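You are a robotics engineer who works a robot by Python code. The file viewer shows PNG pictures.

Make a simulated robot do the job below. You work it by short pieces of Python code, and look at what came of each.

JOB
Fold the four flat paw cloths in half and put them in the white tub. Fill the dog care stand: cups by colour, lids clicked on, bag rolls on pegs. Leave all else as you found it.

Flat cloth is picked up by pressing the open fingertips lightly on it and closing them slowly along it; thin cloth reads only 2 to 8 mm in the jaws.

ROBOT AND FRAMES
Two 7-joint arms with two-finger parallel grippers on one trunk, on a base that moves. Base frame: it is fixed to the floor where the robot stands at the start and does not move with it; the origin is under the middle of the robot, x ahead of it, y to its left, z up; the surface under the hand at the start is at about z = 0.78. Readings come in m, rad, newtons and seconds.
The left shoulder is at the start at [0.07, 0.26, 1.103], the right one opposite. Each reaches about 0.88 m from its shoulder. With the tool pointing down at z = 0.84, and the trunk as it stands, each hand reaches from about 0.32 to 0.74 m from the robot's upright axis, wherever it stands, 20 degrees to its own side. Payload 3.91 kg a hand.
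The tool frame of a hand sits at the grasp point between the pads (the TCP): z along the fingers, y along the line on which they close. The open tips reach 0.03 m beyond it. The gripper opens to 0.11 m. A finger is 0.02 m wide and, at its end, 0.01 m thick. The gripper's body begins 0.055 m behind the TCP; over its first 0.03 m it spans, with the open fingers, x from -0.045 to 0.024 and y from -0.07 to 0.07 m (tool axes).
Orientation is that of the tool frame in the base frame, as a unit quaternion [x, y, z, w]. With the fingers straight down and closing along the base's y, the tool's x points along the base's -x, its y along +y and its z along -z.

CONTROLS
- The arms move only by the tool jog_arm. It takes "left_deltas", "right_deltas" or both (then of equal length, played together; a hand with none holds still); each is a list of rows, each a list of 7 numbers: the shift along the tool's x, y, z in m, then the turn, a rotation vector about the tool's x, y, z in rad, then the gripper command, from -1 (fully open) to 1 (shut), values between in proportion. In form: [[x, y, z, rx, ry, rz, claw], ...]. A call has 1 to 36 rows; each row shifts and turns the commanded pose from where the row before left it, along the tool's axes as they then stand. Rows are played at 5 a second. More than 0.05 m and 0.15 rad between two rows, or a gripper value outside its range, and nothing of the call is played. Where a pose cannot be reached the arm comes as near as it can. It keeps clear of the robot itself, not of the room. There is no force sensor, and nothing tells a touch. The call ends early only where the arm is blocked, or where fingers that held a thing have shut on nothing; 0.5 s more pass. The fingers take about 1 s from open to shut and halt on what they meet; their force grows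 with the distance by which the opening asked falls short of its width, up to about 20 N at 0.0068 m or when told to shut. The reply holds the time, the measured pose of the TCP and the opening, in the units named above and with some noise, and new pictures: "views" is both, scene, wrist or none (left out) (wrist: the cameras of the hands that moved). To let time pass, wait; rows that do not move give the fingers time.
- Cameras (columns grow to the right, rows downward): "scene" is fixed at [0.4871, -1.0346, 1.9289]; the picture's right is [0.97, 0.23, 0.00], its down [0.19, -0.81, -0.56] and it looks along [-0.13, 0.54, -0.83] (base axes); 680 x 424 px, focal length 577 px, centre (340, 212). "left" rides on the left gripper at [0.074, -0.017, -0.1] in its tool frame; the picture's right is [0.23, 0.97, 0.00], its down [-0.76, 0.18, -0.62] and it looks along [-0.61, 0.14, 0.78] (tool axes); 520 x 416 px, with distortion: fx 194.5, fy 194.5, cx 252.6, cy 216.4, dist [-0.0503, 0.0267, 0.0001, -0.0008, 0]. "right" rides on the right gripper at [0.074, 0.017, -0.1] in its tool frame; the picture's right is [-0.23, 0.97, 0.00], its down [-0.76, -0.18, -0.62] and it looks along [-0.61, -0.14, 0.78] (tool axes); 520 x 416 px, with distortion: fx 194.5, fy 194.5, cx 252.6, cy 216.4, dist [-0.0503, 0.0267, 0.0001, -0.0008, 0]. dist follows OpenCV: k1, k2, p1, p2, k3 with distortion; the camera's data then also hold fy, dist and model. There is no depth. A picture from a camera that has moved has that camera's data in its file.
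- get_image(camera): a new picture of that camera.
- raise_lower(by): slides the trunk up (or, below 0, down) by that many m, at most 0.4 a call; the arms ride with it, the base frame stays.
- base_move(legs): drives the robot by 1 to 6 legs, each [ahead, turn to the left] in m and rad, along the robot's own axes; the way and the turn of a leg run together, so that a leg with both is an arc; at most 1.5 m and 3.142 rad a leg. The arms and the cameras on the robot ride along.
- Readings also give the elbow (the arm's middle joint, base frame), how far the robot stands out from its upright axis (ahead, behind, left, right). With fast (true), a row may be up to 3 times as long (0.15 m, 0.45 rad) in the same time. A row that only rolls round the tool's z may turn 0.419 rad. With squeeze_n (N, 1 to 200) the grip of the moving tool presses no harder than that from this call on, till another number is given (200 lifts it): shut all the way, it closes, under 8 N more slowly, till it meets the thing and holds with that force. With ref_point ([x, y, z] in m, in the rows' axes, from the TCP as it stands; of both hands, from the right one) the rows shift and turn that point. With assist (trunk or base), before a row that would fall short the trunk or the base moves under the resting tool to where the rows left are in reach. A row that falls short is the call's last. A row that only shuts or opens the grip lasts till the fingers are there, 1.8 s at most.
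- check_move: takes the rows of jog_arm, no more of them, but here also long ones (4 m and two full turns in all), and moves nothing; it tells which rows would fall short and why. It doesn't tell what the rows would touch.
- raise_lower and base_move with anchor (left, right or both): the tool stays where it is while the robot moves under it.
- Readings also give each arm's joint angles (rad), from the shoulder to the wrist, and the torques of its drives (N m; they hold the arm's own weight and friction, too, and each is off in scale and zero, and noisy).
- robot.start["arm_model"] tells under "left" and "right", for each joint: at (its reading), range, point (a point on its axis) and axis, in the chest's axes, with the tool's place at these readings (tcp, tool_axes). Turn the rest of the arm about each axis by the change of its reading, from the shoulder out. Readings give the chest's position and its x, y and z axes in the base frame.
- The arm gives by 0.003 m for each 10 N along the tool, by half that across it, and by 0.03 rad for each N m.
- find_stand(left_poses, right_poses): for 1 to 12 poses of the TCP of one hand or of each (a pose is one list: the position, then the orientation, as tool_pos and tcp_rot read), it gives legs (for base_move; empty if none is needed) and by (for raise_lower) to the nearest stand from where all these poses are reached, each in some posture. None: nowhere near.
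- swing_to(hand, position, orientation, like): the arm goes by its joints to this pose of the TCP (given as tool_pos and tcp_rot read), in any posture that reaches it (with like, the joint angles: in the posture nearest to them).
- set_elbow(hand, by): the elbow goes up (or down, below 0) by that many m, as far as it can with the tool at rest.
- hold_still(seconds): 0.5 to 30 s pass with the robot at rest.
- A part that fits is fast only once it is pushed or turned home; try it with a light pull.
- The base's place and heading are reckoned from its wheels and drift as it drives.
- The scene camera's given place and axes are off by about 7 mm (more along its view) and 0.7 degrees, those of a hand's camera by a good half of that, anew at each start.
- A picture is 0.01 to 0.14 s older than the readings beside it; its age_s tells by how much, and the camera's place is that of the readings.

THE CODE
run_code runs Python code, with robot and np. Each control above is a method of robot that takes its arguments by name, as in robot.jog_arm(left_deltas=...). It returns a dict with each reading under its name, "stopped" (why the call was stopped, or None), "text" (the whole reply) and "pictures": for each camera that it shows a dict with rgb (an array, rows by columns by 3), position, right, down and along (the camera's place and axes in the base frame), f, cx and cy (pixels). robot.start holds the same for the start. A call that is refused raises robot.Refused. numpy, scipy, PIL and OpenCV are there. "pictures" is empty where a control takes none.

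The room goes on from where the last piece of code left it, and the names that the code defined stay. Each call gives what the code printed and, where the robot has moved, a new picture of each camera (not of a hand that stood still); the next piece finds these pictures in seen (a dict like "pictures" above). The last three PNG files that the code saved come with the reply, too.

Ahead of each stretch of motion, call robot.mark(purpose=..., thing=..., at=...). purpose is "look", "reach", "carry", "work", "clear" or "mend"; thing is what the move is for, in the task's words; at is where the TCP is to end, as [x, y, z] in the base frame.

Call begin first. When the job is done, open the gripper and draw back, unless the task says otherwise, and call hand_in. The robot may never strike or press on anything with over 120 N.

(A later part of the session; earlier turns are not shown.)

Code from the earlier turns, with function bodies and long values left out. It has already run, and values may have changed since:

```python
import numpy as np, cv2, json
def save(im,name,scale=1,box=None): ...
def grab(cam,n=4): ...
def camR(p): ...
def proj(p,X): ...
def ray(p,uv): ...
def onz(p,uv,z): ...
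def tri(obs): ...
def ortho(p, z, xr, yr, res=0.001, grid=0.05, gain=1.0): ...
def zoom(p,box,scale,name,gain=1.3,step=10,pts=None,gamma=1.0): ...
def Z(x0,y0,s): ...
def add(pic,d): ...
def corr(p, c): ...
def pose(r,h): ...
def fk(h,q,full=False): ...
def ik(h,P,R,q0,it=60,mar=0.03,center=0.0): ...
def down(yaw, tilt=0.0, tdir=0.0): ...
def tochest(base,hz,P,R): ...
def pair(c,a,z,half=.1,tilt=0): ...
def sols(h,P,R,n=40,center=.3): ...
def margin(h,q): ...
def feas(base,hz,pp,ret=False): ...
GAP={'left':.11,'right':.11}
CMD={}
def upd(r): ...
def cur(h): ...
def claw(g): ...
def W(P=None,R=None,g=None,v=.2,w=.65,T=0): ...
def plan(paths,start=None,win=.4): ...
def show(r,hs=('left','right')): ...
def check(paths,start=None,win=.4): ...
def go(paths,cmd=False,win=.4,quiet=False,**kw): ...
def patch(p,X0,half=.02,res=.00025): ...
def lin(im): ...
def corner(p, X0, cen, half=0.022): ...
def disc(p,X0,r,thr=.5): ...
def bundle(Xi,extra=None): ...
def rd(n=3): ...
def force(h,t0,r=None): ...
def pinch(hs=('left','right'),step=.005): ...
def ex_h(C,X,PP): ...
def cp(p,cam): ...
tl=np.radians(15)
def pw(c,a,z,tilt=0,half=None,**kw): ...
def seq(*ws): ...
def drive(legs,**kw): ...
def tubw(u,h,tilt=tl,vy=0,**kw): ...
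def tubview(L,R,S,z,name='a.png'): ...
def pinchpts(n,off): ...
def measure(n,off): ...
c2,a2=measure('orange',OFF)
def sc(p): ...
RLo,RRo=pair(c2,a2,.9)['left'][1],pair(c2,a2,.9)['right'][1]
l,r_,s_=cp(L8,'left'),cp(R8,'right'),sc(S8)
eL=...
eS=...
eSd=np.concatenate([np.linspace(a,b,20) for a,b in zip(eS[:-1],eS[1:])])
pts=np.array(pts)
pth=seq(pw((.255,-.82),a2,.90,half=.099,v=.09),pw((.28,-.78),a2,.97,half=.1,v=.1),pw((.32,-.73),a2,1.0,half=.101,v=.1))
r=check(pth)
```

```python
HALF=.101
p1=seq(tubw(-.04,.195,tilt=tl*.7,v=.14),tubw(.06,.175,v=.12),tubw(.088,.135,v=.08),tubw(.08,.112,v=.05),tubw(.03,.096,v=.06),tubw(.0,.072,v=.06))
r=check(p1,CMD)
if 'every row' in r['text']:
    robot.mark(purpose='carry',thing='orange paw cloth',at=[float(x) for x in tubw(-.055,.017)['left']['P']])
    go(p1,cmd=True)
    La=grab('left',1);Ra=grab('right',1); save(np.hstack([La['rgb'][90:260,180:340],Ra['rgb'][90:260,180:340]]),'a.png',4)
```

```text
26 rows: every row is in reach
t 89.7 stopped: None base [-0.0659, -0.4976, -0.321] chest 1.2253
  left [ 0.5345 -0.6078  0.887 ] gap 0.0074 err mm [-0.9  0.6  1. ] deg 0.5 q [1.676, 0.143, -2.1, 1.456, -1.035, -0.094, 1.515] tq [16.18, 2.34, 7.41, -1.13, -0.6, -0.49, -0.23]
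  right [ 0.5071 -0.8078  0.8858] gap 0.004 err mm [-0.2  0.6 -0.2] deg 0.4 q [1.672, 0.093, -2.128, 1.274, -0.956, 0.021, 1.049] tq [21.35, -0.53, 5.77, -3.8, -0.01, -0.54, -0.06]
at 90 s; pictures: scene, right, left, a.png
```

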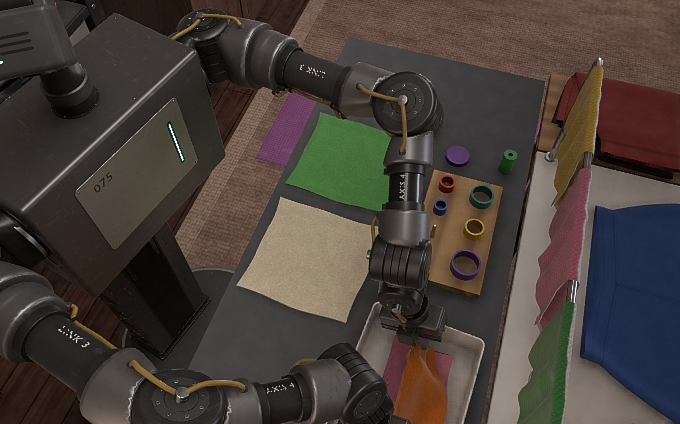

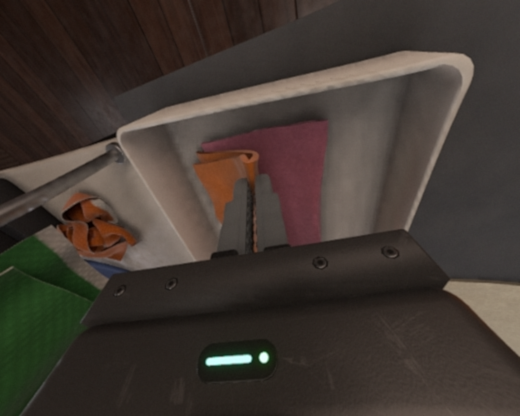

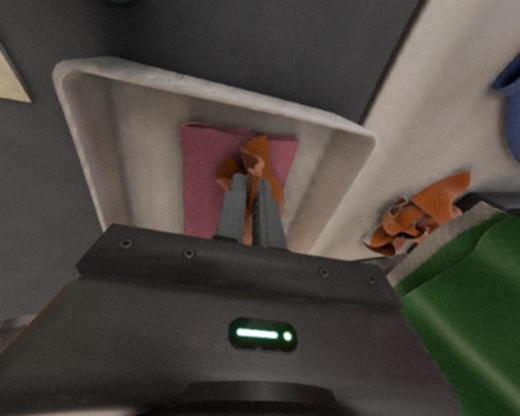

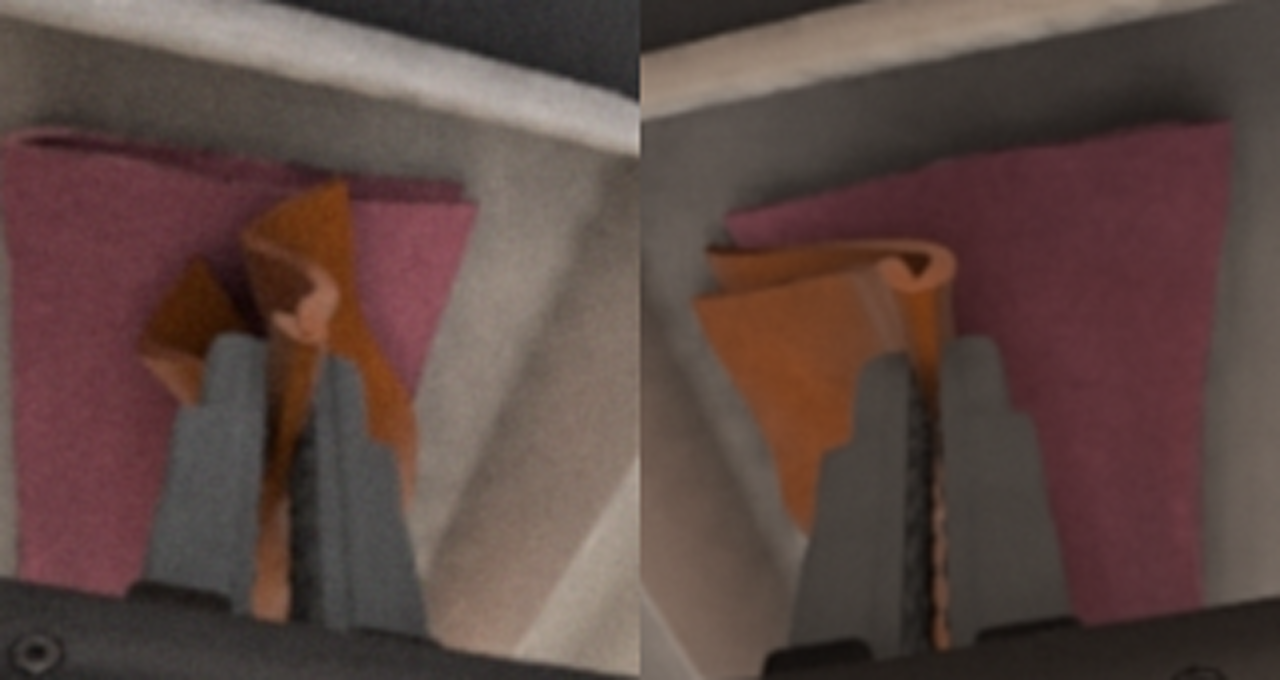

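```python
go(seq(tubw(-.04,.042,v=.06),tubw(-.066,.018,v=.05)),cmd=True)
La=grab('left',1);Ra=grab('right',1); save(np.hstack([La['rgb'][90:260,180:360],Ra['rgb'][90:260,160:340]]),'a.png',4)
robot.mark(purpose='clear',thing='orange paw cloth',at=[float(x) for x in tubw(-.09,.15)['left']['P']])
go(seq(tubw(-.071,.02,g=.028,T=.6),tubw(-.078,.05,g=.036,v=.06),tubw(-.088,.11,v=.12),tubw(-.11,.16,g=.045,v=.15)),cmd=True)
S9=grab('scene',2);L9=grab('left',2);R9=grab('right',2); tubview(L9,R9,S9,.797,'b.png')
```

```text
t 92.2 stopped: None base [-0.0659, -0.4976, -0.321] chest 1.2265
  left [ 0.4693 -0.5982  0.8335] gap 0.0077 err mm [-0.7  1.   1.5] deg 0.5 q [1.583, 0.131, -2.128, 1.63, -1.023, -0.278, 1.681] tq [14.77, 1.33, 7.18, -0.15, -0.53, 0.02, -0.29]
  right [ 0.4416 -0.7981  0.8323] gap 0.0043 err mm [-0.3  1.2  0.3] deg 0.4 q [1.587, 0.175, -2.128, 1.525, -0.935, -0.204, 1.166] tq [19.27, 0.0, 5.77, -1.71, -0.13, -0.2, -0.09]
t 95.7 stopped: None base [-0.0659, -0.4976, -0.321] chest 1.2266
  left [ 0.4253 -0.5935  0.9742] gap 0.044 err mm [-1.1 -0.4  0.2] deg 0.6 q [1.862, 0.168, -1.97, 1.967, -1.22, -0.117, 1.96] tq [13.56, 1.05, 8.05, -1.5, -0.17, -0.27, -0.28]
  right [ 0.3986 -0.7932  0.973 ] gap 0.0437 err mm [ 0.3 -0.1 -1. ] deg 0.3 q [1.881, 0.25, -2.023, 1.876, -1.112, -0.077, 1.421] tq [18.49, -0.59, 7.39, -2.15, 0.36, -0.42, -0.11]
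at 96 s; pictures: scene, right, left, a.png, b.png
```

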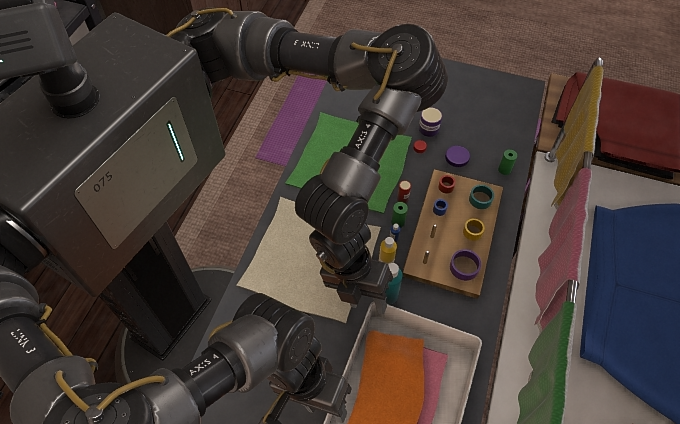

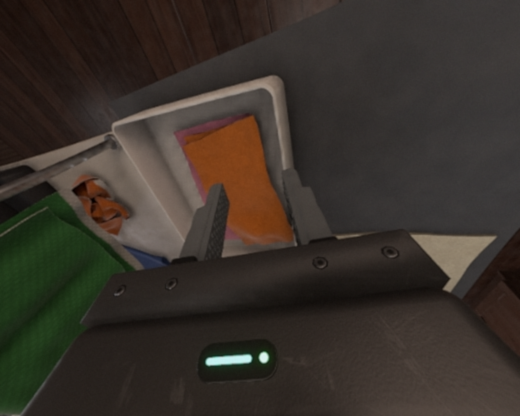

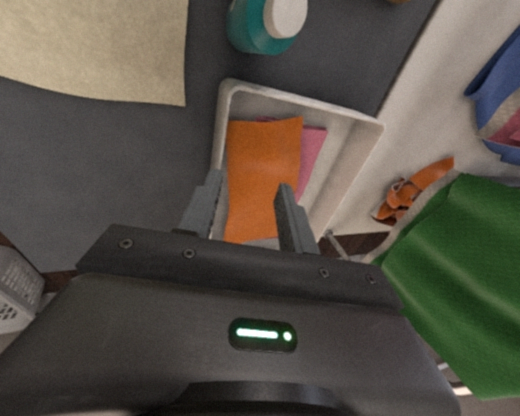

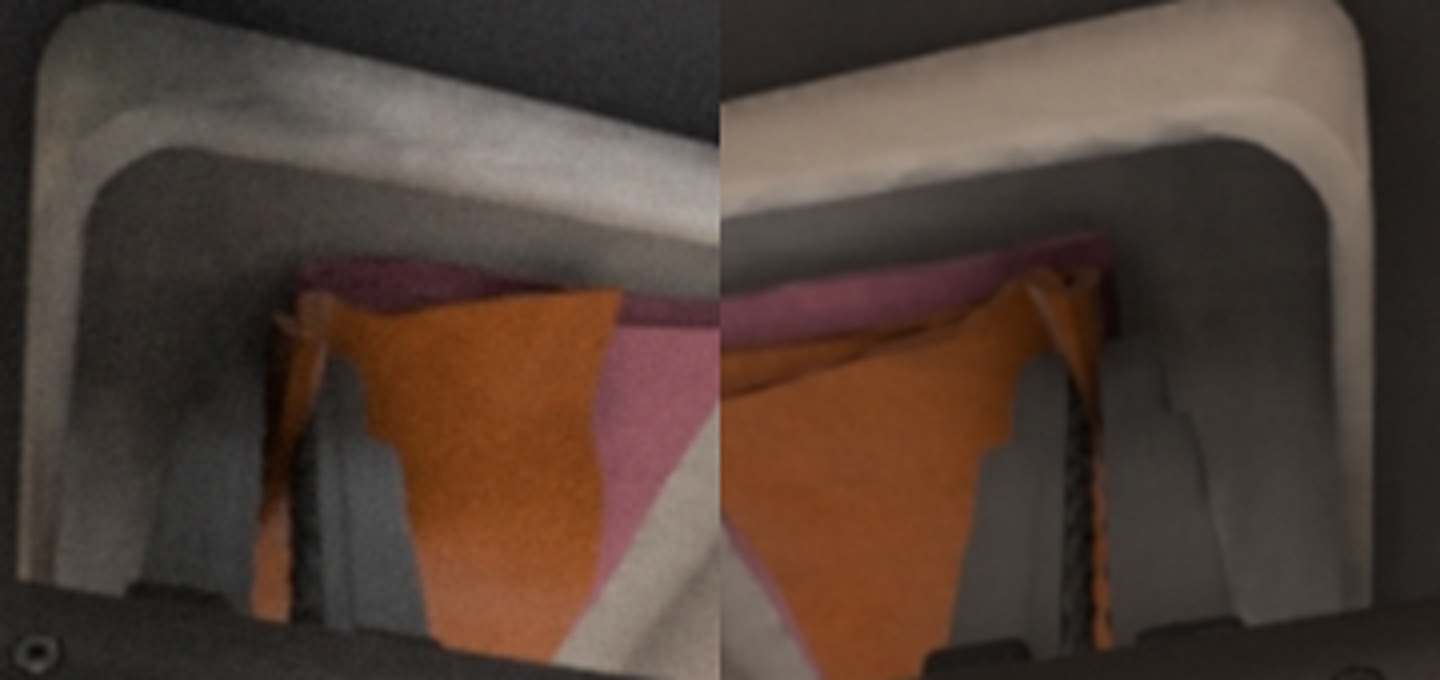

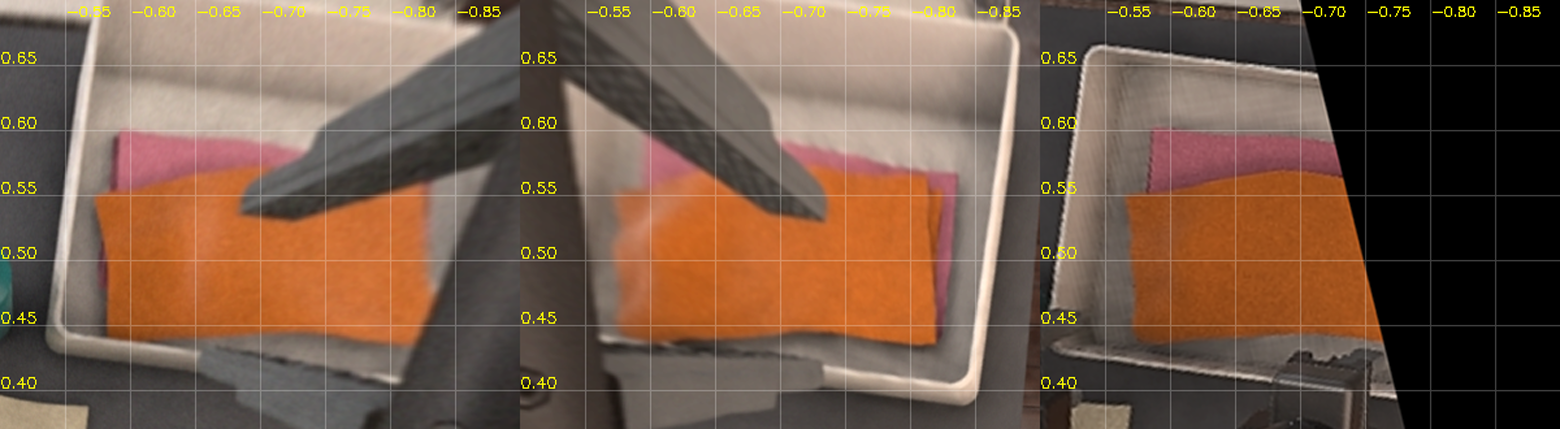

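```python
S9=grab('scene',8);L9=grab('left',8);R9=grab('right',8)
zoom(S9,(340,300,490,424),7,'a.png',gamma=.9,gain=1.3)
zoom(L9,(205,95,345,255),7,'b.png',gamma=1,gain=1.4)
zoom(R9,(160,100,310,260),7,'c.png',gamma=.9,gain=1.7)
```

```text
at 96 s; pictures: a.png, b.png, c.png
```

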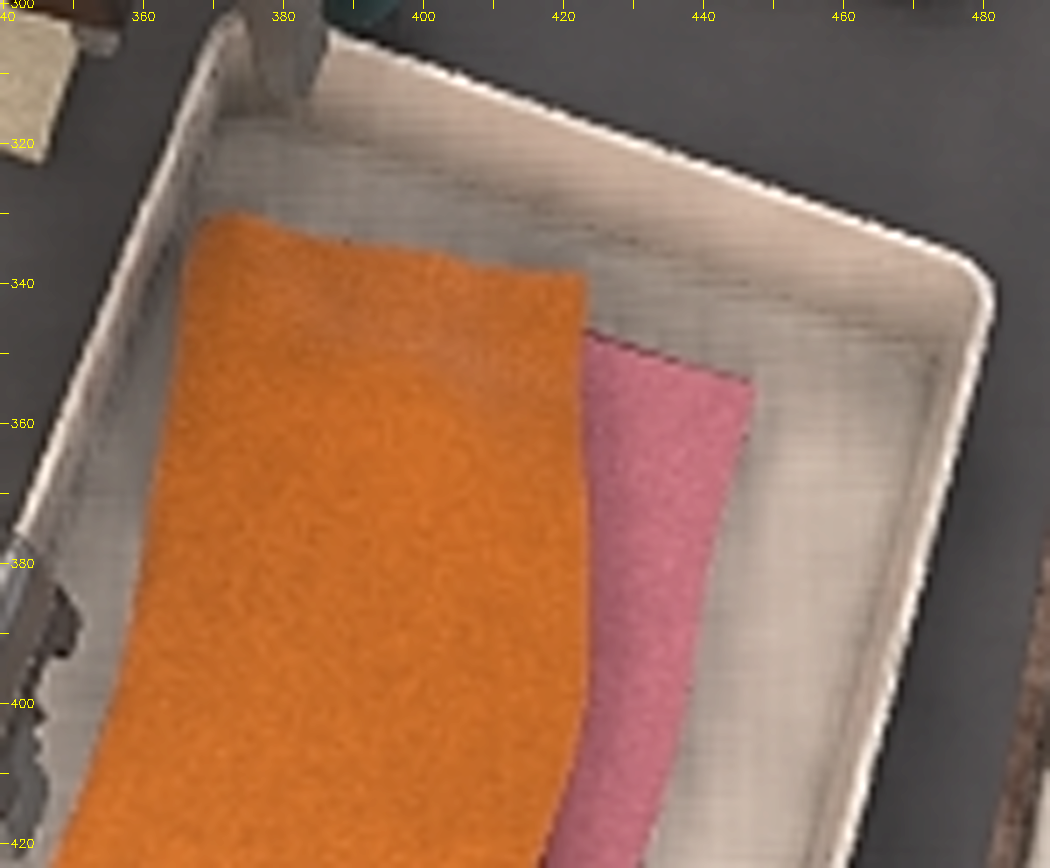

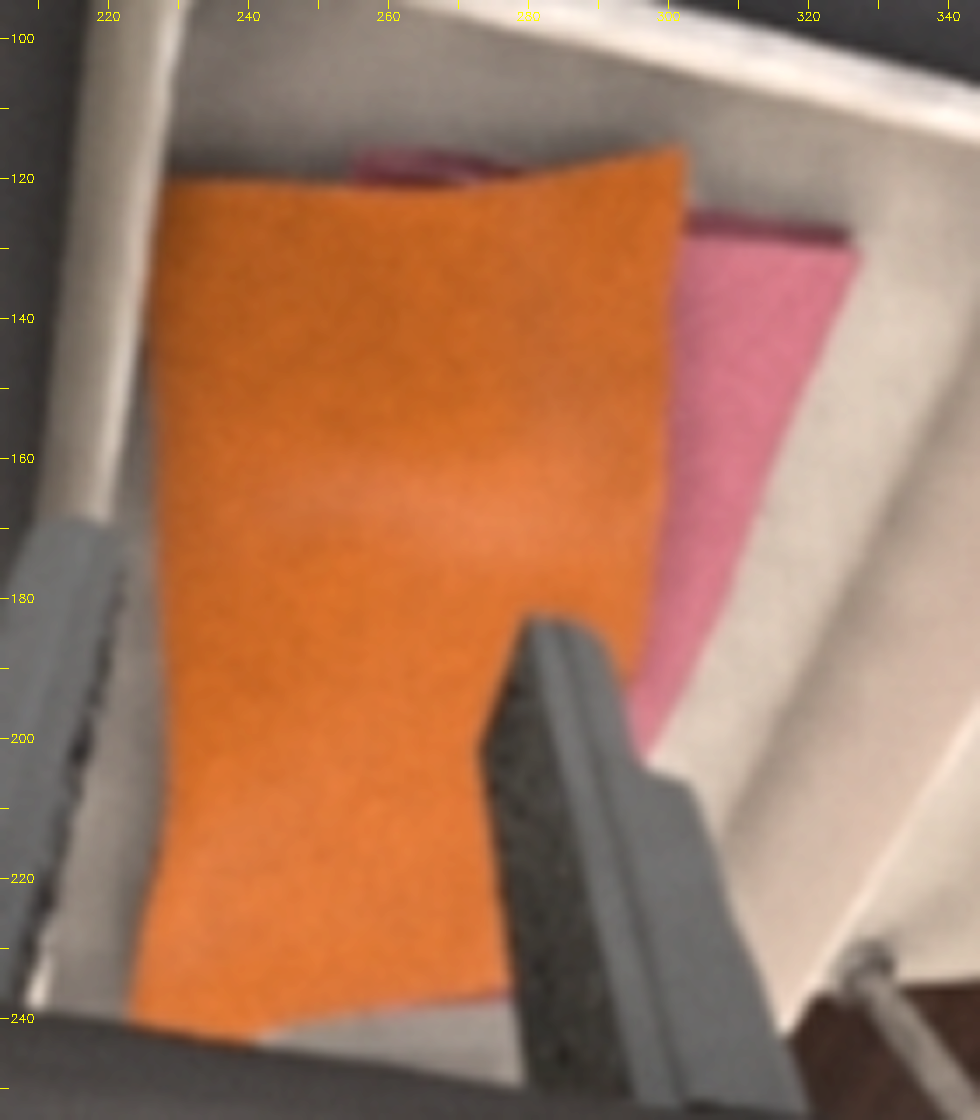

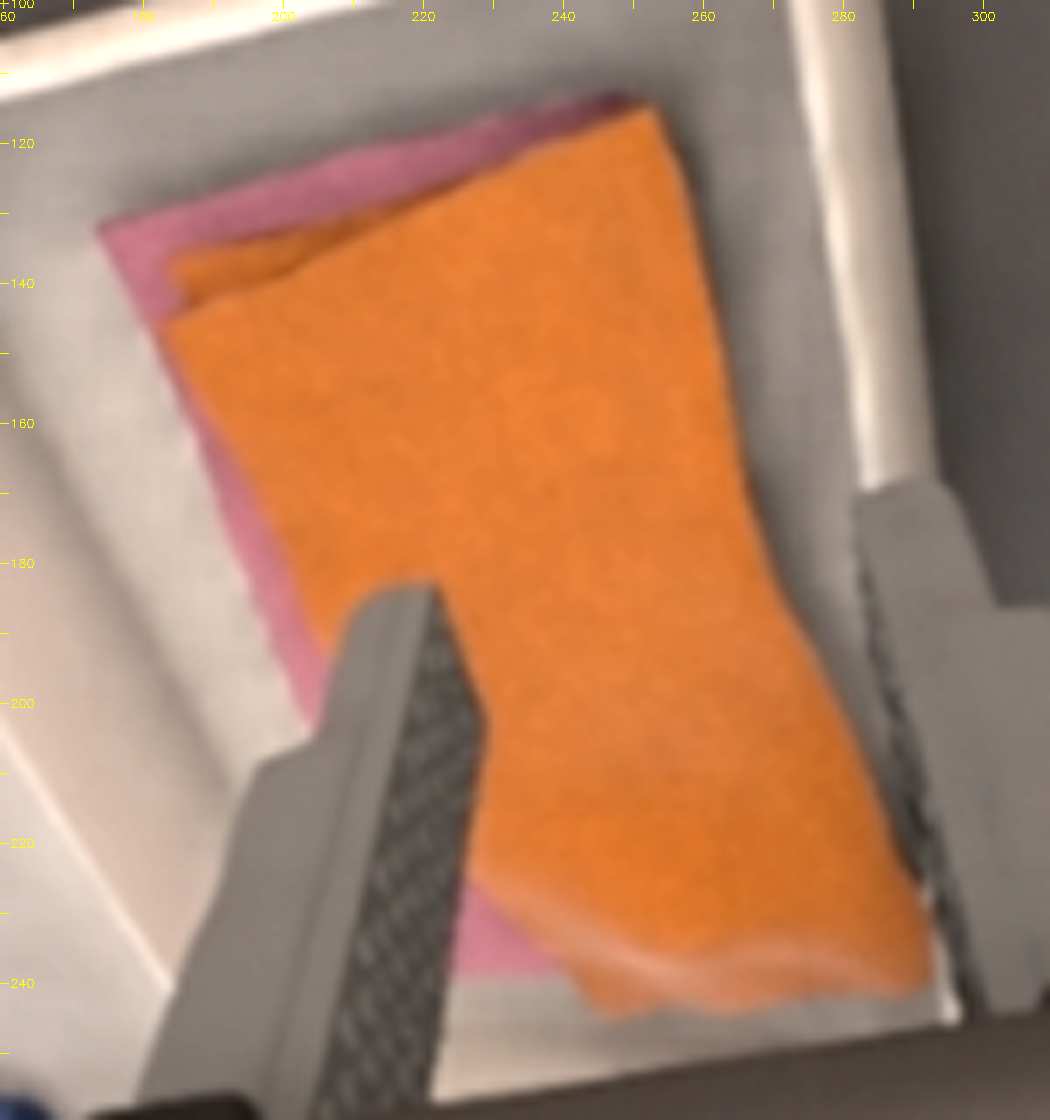

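```python
l,r_,s_=cp(L9,'left'),cp(R9,'right'),sc(S9)
A=np.array
print('top FL',tri([(l,A([302.,115.5])),(s_,A([423.,338.5])),(r_,A([246,245.]))]))
print('pink FL',tri([(l,A([327.5,131])),(s_,A([447.5,354]))]))
print('top FR',onz(r_,(182.5,146),.80),'low FR',onz(r_,(183,136.5),.797),'fold R',onz(r_,(253,114.5),.805))
def stereo(pa,ea,pb,eb):
    eb=A(eb,float); ebd=np.concatenate([np.linspace(a,b,25) for a,b in zip(eb[:-1],eb[1:])]); out=[]
    for u in A(ea,float):
        t=min((tri([(pa,u),(pb,v)]) for v in ebd),key=lambda t:np.abs(np.array(t[1])).sum()); out.append(t[0])
    return A(out).round(4)
print(stereo(l,[(226,125),(235,120),(250,121),(268,122),(283,120),(295,117)],s_,[(366,338),(368,332),(373,330),(383,333),(400,335.5),(412,338),(423,338.5)]))
print(onz(l,[(302,116),(301,140),(299.5,165),(296,190)],.805).round(3))
print(onz(s_,[(423,339),(422.5,350),(423.5,370),(423.5,390),(421,410)],.805).round(3))
```

```text
top FL (array([ 0.54913073, -0.57220256,  0.7973456 ]), [array([0.3, 0.2]), array([0.4, 0.5]), array([0.7, 0.2])])
pink FL (array([ 0.60069269, -0.59214883,  0.79698585]), [array([ 0.4, -0.2]), array([-0.2,  0.2])])
top FR [[ 0.56203876 -0.81313507  0.8       ]] low FR [[ 0.55410278 -0.82531216  0.797     ]] fold R [[ 0.43298011 -0.82062004  0.805     ]]
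[[ 0.4375 -0.5867  0.8035]
 [ 0.4495 -0.5803  0.8027]
 [ 0.47   -0.581   0.8023]
 [ 0.4945 -0.5805  0.8062]
 [ 0.5179 -0.578   0.8023]
 [ 0.5372 -0.5741  0.7988]]
[[ 0.544 -0.571  0.805]
 [ 0.552 -0.605  0.805]
 [ 0.561 -0.646  0.805]
 [ 0.568 -0.697  0.805]]
[[ 0.548 -0.576  0.805]
 [ 0.551 -0.599  0.805]
 [ 0.559 -0.638  0.805]
 [ 0.565 -0.677  0.805]
 [ 0.567 -0.715  0.805]]
at 96 s; pictures: none, as the robot has not moved
```

```python
def fakecam(h,P,R,ref,refpose):
    P0,R0=refpose; q=dict(ref); T=R*R0.inv()
    q['position']=P+T.apply(ref['position']-P0)
    for k in('right','down','along'): q[k]=T.apply(ref[k])
    return cp(q,h)
w=tubw(0,.072)['left']; f=fakecam('left',A([.5345,-.6078,.887]),w['R'],L9,cur('left'))
zz=Z(180,90,4)
print('top corner',onz(f,zz(342,180),.799),'low corner',onz(f,zz(200,258),.799),'low bend',onz(f,zz(140,345),.81),onz(f,zz(140,345),.82))
w=pw((.32,-.73),a2,1.0)['left']; f=fakecam('left',A([.3286,-.6302,1.0004]),w['R'],L9,cur('left')); zz=Z(190,90,5)
for z in(.87,.88): print('hanging',z,onz(f,zz(282,183),z),onz(f,zz(140,252),z))
# hump profile from the right camera's skyline
for y in(-.61,-.62,-.63):
    D=ray(r_,[(255,237.5),(270,234),(240,231)]); print(y,(r_['position']+D*((y-r_['position'][1])/D[:,1])[:,None]).round(3).tolist())
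```

```text
top corner [[ 0.57214998 -0.58616278  0.799     ]] low corner [[ 0.53708192 -0.60585921  0.799     ]] low bend [[ 0.52039689 -0.62361935  0.81      ]] [[ 0.51951162 -0.61798055  0.82      ]]
hanging 0.87 [[ 0.32182426 -0.60812576  0.87      ]] [[ 0.28982495 -0.62778545  0.87      ]]
hanging 0.88 [[ 0.32186137 -0.60569965  0.88      ]] [[ 0.29121457 -0.6245284   0.88      ]]
-0.61 [[0.51, -0.61, 0.813], [0.479, -0.61, 0.807], [0.552, -0.61, 0.789]]
-0.62 [[0.503, -0.62, 0.823], [0.474, -0.62, 0.817], [0.544, -0.62, 0.801]]
-0.63 [[0.497, -0.63, 0.833], [0.468, -0.63, 0.828], [0.535, -0.63, 0.812]]
at 96 s; pictures: none, as the robot has not moved
```

```python
RL_=down(np.radians(8)-np.pi/2); RR_=down(np.pi/2)
pl=A([.5227,-.600]); pr=A([.532,-.790])
pth={'left':[W(np.r_[pl-[.02,0],.92],RL_,.04,v=.12),W(np.r_[pl,.875],v=.08),W(np.r_[pl,.852],v=.06)],'right':[W(np.r_[pr-[.02,0],.92],RR_,.04,v=.12),W(np.r_[pr,.875],v=.08),W(np.r_[pr,.852],v=.06)]}
p2={h:pth[h]+[W(np.r_[pth[h][-1]['P'][:2],.828])] for h in pth}
r=check(p2)
if 'every row' in r['text']:
    robot.mark(purpose='mend',thing='orange paw cloth',at=[.5227,-.6,.835])
    go(pth)
    La=grab('left',3);Ra=grab('right',3); save(np.clip(np.hstack([La['rgb'][90:260,140:360],Ra['rgb'][90:260,160:380]])*1.6,0,255).astype(np.uint8),'a.png',3.5)
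```

```text
13 rows: every row is in reach
t 99.3 stopped: None base [-0.0659, -0.4976, -0.321] chest 1.2269
  left [ 0.5229 -0.5997  0.8522] gap 0.0409 err mm [0.2 0.3 0.2] deg 0.0 q [1.587, 0.119, -2.094, 1.232, -1.056, 0.192, 1.618] tq [16.65, 0.46, 7.68, -1.46, -0.05, -0.16, -0.19]
  right [ 0.5327 -0.7903  0.8518] gap 0.0406 err mm [ 0.7 -0.3 -0.2] deg 0.5 q [1.518, -0.248, -2.431, 0.538, -1.019, 0.648, 0.674] tq [22.09, -1.72, 2.15, -5.53, 0.22, -0.2, -0.05]
at 99 s; pictures: scene, right, left, a.png
```

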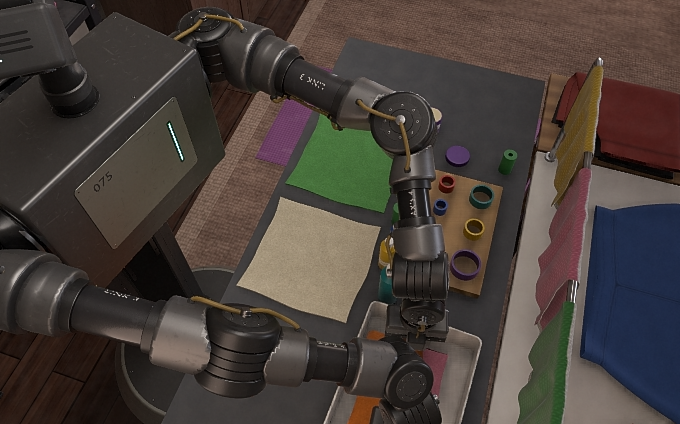

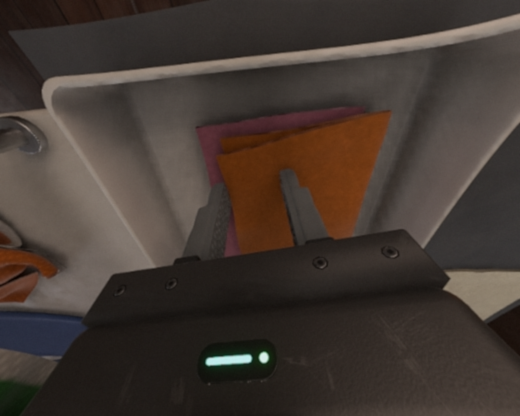

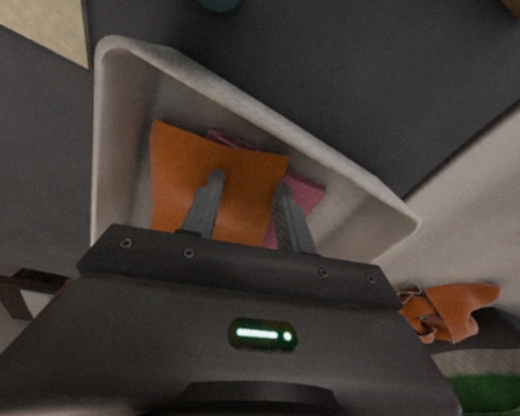

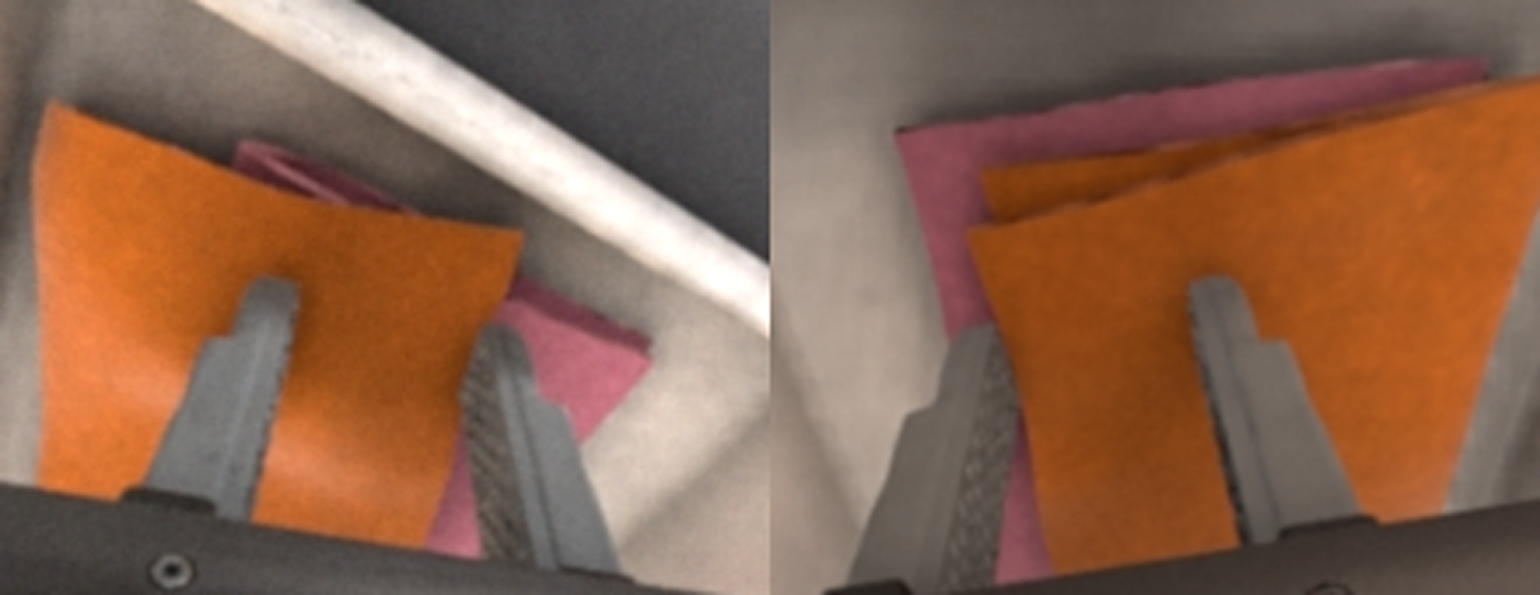

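```python
l,r_=cp(La,'left'),cp(Ra,'right'); zl_=Z(140,90,3.5); zr_=Z(160-220,90,3.5)
print('left corner',onz(l,zl_(522,232),.798),'edge',onz(l,zl_(465,370),.803),'right corner',onz(r_,zr_(968,230),.803),'edge',onz(r_,zr_(1020,400),.803))
pl=A([.520,-.599]); pr=A([.531,-.790])
zt={'left':.836,'right':.835}; xy={'left':pl,'right':pr}
go({h:[W(np.r_[xy[h],zt[h]],v=.04)] for h in zt})
for i in range(4):
    e={h:cur(h)[0][2]-zt[h] for h in zt}
    if min(e.values())>.0009: break
    for h in zt:
        if e[h]<=.0009: zt[h]-=.0025
    go({h:[W(np.r_[xy[h],zt[h]],v=.04)] for h in zt},cmd=True,win=.2)
La=grab('left',3);Ra=grab('right',3)
def two(La,Ra,name='a.png',g=1.6): save(np.clip(np.hstack([La['rgb'][90:260,140:360],Ra['rgb'][90:260,160:380]])*g,0,255).astype(np.uint8),name,3.5)
two(La,Ra)
```

```text
left corner [[ 0.54889843 -0.5709276   0.798     ]] edge [[ 0.55081564 -0.60916579  0.803     ]] right corner [[ 0.55731541 -0.81361367  0.803     ]] edge [[ 0.55920132 -0.76595916  0.803     ]]
t 101.1 stopped: None base [-0.0659, -0.4976, -0.321] chest 1.2269
  left [ 0.5193 -0.599   0.8363] gap 0.0409 err mm [-0.7  0.   0.3] deg 0.0 q [1.557, 0.113, -2.098, 1.22, -1.04, 0.171, 1.614] tq [16.48, 1.03, 7.15, -1.19, -0.05, 0.02, -0.19]
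  right [ 0.5304 -0.7898  0.8352] gap 0.0397 err mm [-0.6  0.2  0.2] deg 0.2 q [1.485, -0.248, -2.433, 0.522, -1.0, 0.63, 0.675] tq [22.35, -2.32, 1.85, -5.15, 0.29, -0.12, -0.05]
t 102.6 stopped: None base [-0.0659, -0.4976, -0.321] chest 1.2269
  left [ 0.5191 -0.5994  0.834 ] gap 0.0378 err mm [-0.9 -0.4  0.5] deg 0.1 q [1.553, 0.112, -2.1, 1.215, -1.038, 0.169, 1.614] tq [16.43, 0.08, 7.07, -1.38, 0.1, -0.1, -0.18]
  right [ 0.5306 -0.79    0.8333] gap 0.0397 err mm [-0.4  0.   0.8] deg 0.2 q [1.478, -0.253, -2.443, 0.51, -0.995, 0.639, 0.675] tq [22.0, -1.77, 2.34, -5.26, 0.26, -0.25, -0.04]
t 104.3 stopped: None base [-0.0659, -0.4976, -0.321] chest 1.2269
  left [ 0.5194 -0.5993  0.8316] gap 0.0381 err mm [-0.6 -0.3  0.6] deg 0.5 q [1.546, 0.108, -2.101, 1.201, -1.037, 0.178, 1.599] tq [15.79, 1.11, 7.36, -1.43, 0.02, -0.18, -0.14]
  right [ 0.5305 -0.7898  0.831 ] gap 0.0397 err mm [-0.5  0.2  1. ] deg 0.2 q [1.471, -0.257, -2.454, 0.499, -0.99, 0.646, 0.677] tq [21.2, -2.39, 2.02, -4.97, 0.35, -0.17, -0.05]
t 105.6 stopped: None base [-0.0659, -0.4976, -0.321] chest 1.2269
  left [ 0.5189 -0.5997  0.8296] gap 0.0378 err mm [-1.1 -0.7  1.1] deg 0.4 q [1.543, 0.106, -2.101, 1.197, -1.035, 0.176, 1.599] tq [15.85, 0.43, 6.87, -1.37, 0.12, 0.01, -0.22]
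  right [ 0.5305 -0.7897  0.8311] gap 0.0397 err mm [-0.5  0.3  1.1] deg 0.2 q [1.471, -0.257, -2.454, 0.499, -0.99, 0.646, 0.677] tq [21.41, -2.15, 2.03, -5.29, 0.32, -0.19, -0.15]
at 106 s; pictures: scene, right, left, a.png
```

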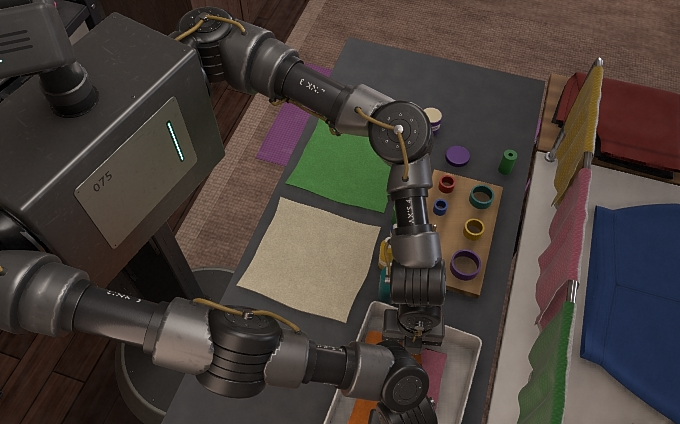

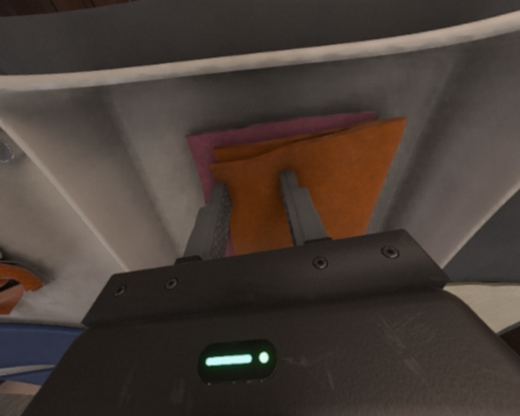

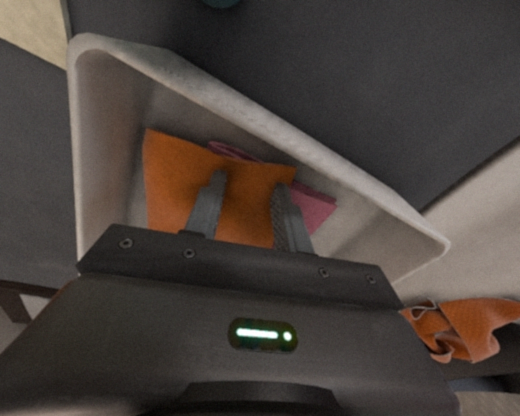

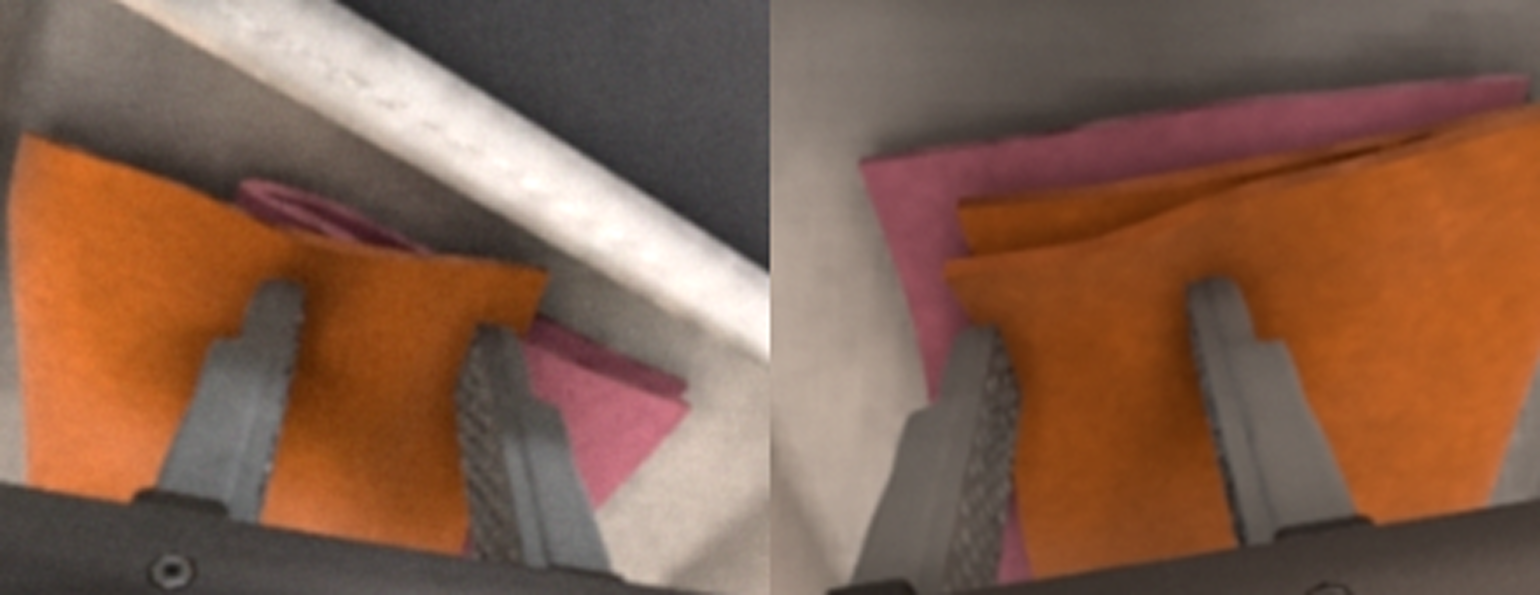

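```python
def jaws(gs,hs=('left','right'),**kw):
    r=upd(robot.jog_arm(**{h+'_deltas':[[0,0,0,0,0,0,claw(g)] for g in gs] for h in hs},**kw))
    for h in hs: GAP[h]=gs[-1]
    show(r,hs); return r
jaws([.033,.028,.023])
two(grab('left',3),grab('right',3))
```

```text
t 109.1 stopped: None base [-0.0659, -0.4976, -0.321] chest 1.2269
  left [ 0.5193 -0.5994  0.8292] gap 0.0226 err mm [-0.7 -0.4  0.7] deg 0.4 q [1.541, 0.108, -2.101, 1.197, -1.035, 0.175, 1.6] tq [15.55, -0.22, 6.87, -0.89, 0.15, 0.07, -0.19]
  right [ 0.5298 -0.7896  0.8311] gap 0.0226 err mm [-1.2  0.4  1.1] deg 0.3 q [1.471, -0.258, -2.452, 0.499, -0.997, 0.641, 0.675] tq [20.7, -2.02, 2.28, -5.03, 0.28, -0.34, -0.14]
at 109 s; pictures: scene, right, left, a.png
```

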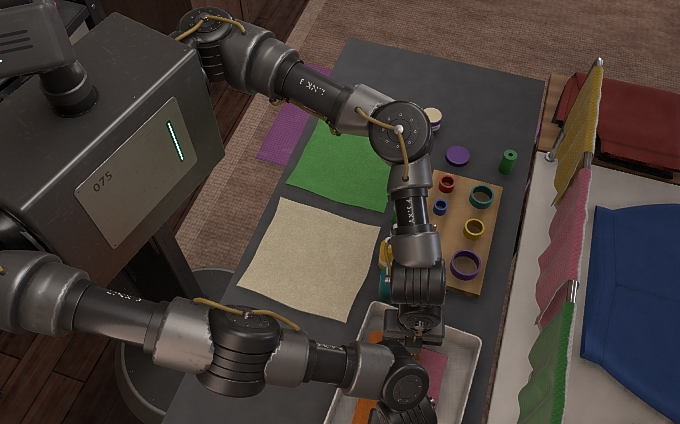

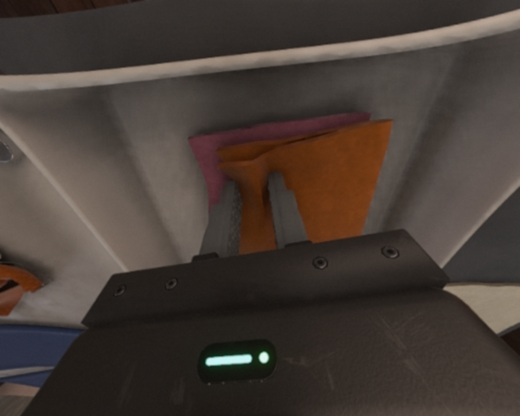

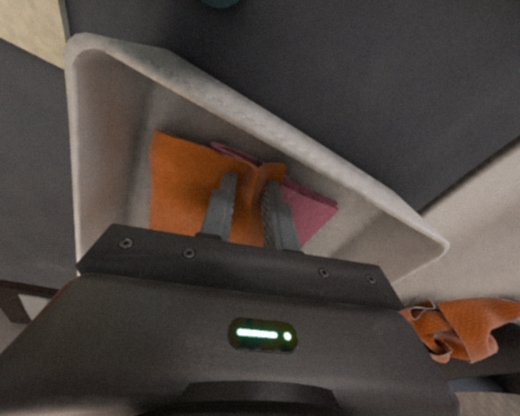

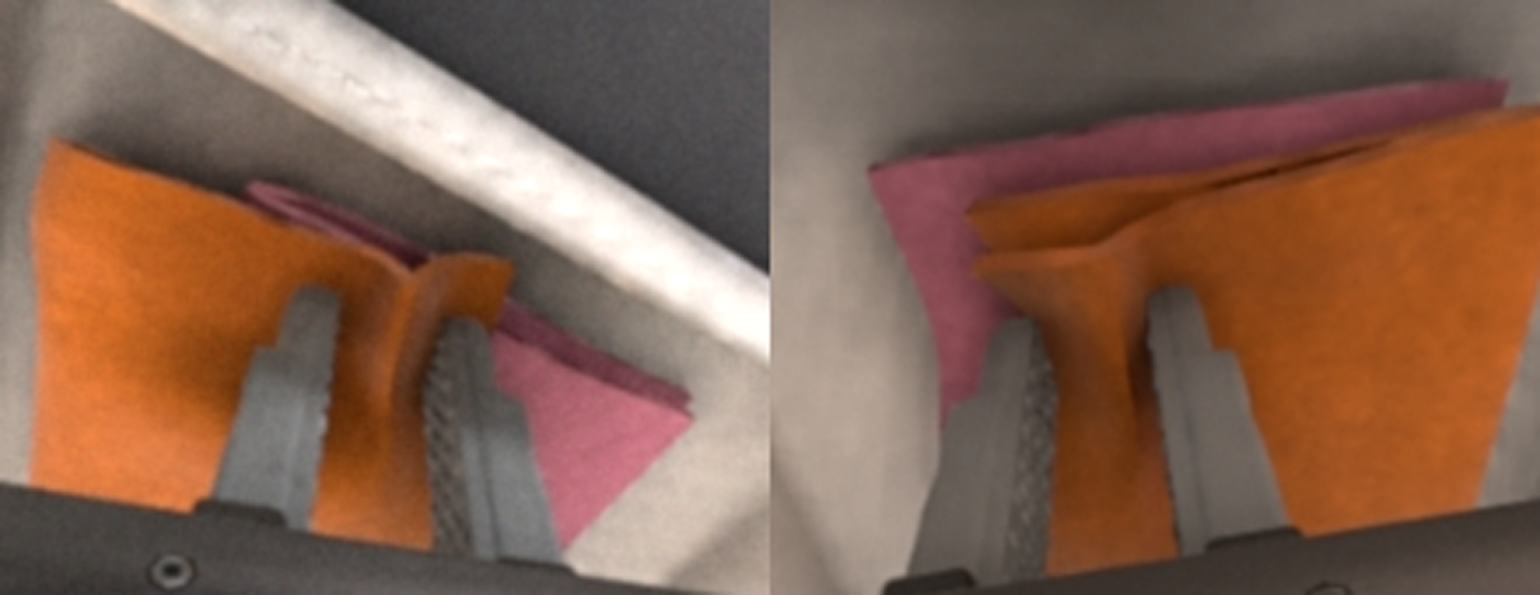

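```python
rows=[[0,0,-.001,0,0,0,claw(.018)],[0,0,-.001,0,0,0,claw(.013)],[0,0,0,0,0,0,claw(.007)],[0,0,0,0,0,0,1.]]
r=upd(robot.jog_arm(left_deltas=rows,right_deltas=rows)); GAP.update(left=0.,right=0.); show(r)
two(grab('left',2),grab('right',2))
```

```text
t 115.0 stopped: None base [-0.0659, -0.4976, -0.321] chest 1.2269
  left [ 0.5192 -0.5997  0.8307] gap 0.0062 err mm [-0.8 -0.7  2.2] deg 0.2 q [1.545, 0.108, -2.098, 1.203, -1.038, 0.171, 1.604] tq [15.95, 0.39, 7.38, -1.14, -0.09, 0.13, -0.26]
  right [ 0.53   -0.7897  0.8324] gap 0.009 err mm [-1.   0.3  2.4] deg 0.2 q [1.471, -0.265, -2.466, 0.485, -0.995, 0.665, 0.674] tq [21.58, -1.56, 1.8, -5.41, 0.14, -0.27, -0.03]
at 115 s; pictures: scene, right, left, a.png
```

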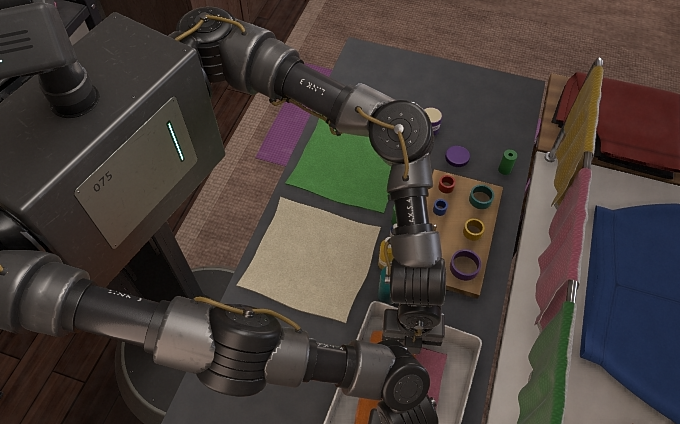

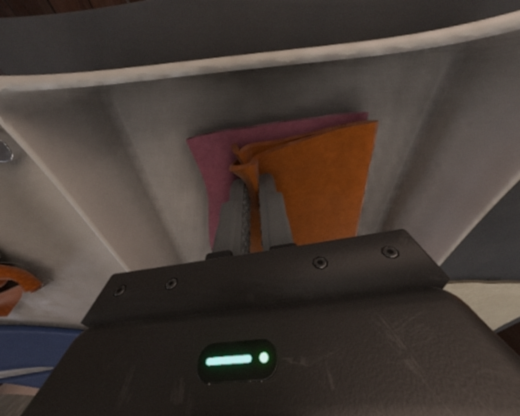

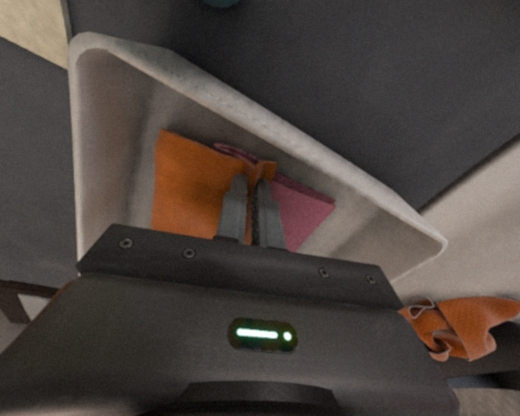

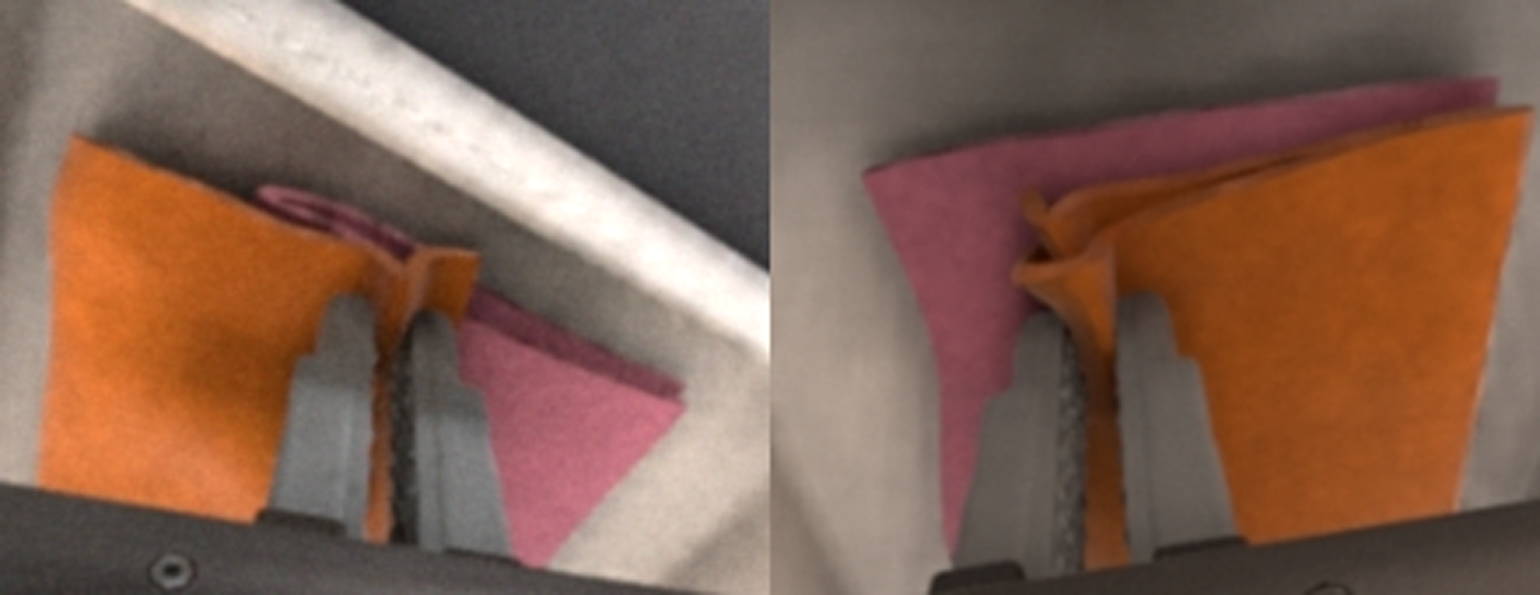

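```python
go({'left':[W((.508,-.598,.89),down(np.radians(2)-np.pi/2),v=.06)],'right':[W((.508,-.792,.89),down(np.radians(-2)+np.pi/2),v=.06)]})
two(grab('left',2),grab('right',2))
```

```text
t 117.3 stopped: None base [-0.0659, -0.4976, -0.321] chest 1.2269
  left [ 0.5079 -0.5982  0.8898] gap 0.0059 err mm [-0.1 -0.2 -0.2] deg 0.3 q [1.656, 0.157, -2.044, 1.367, -1.11, 0.18, 1.581] tq [16.62, 0.33, 7.55, -1.53, 0.0, -0.04, -0.25]
  right [ 0.5081 -0.7918  0.8901] gap 0.009 err mm [0.1 0.2 0.1] deg 0.5 q [1.634, -0.106, -2.194, 0.855, -1.136, 0.438, 0.756] tq [22.06, -1.44, 4.98, -4.22, 0.27, -0.19, -0.04]
at 117 s; pictures: scene, right, left, a.png
```

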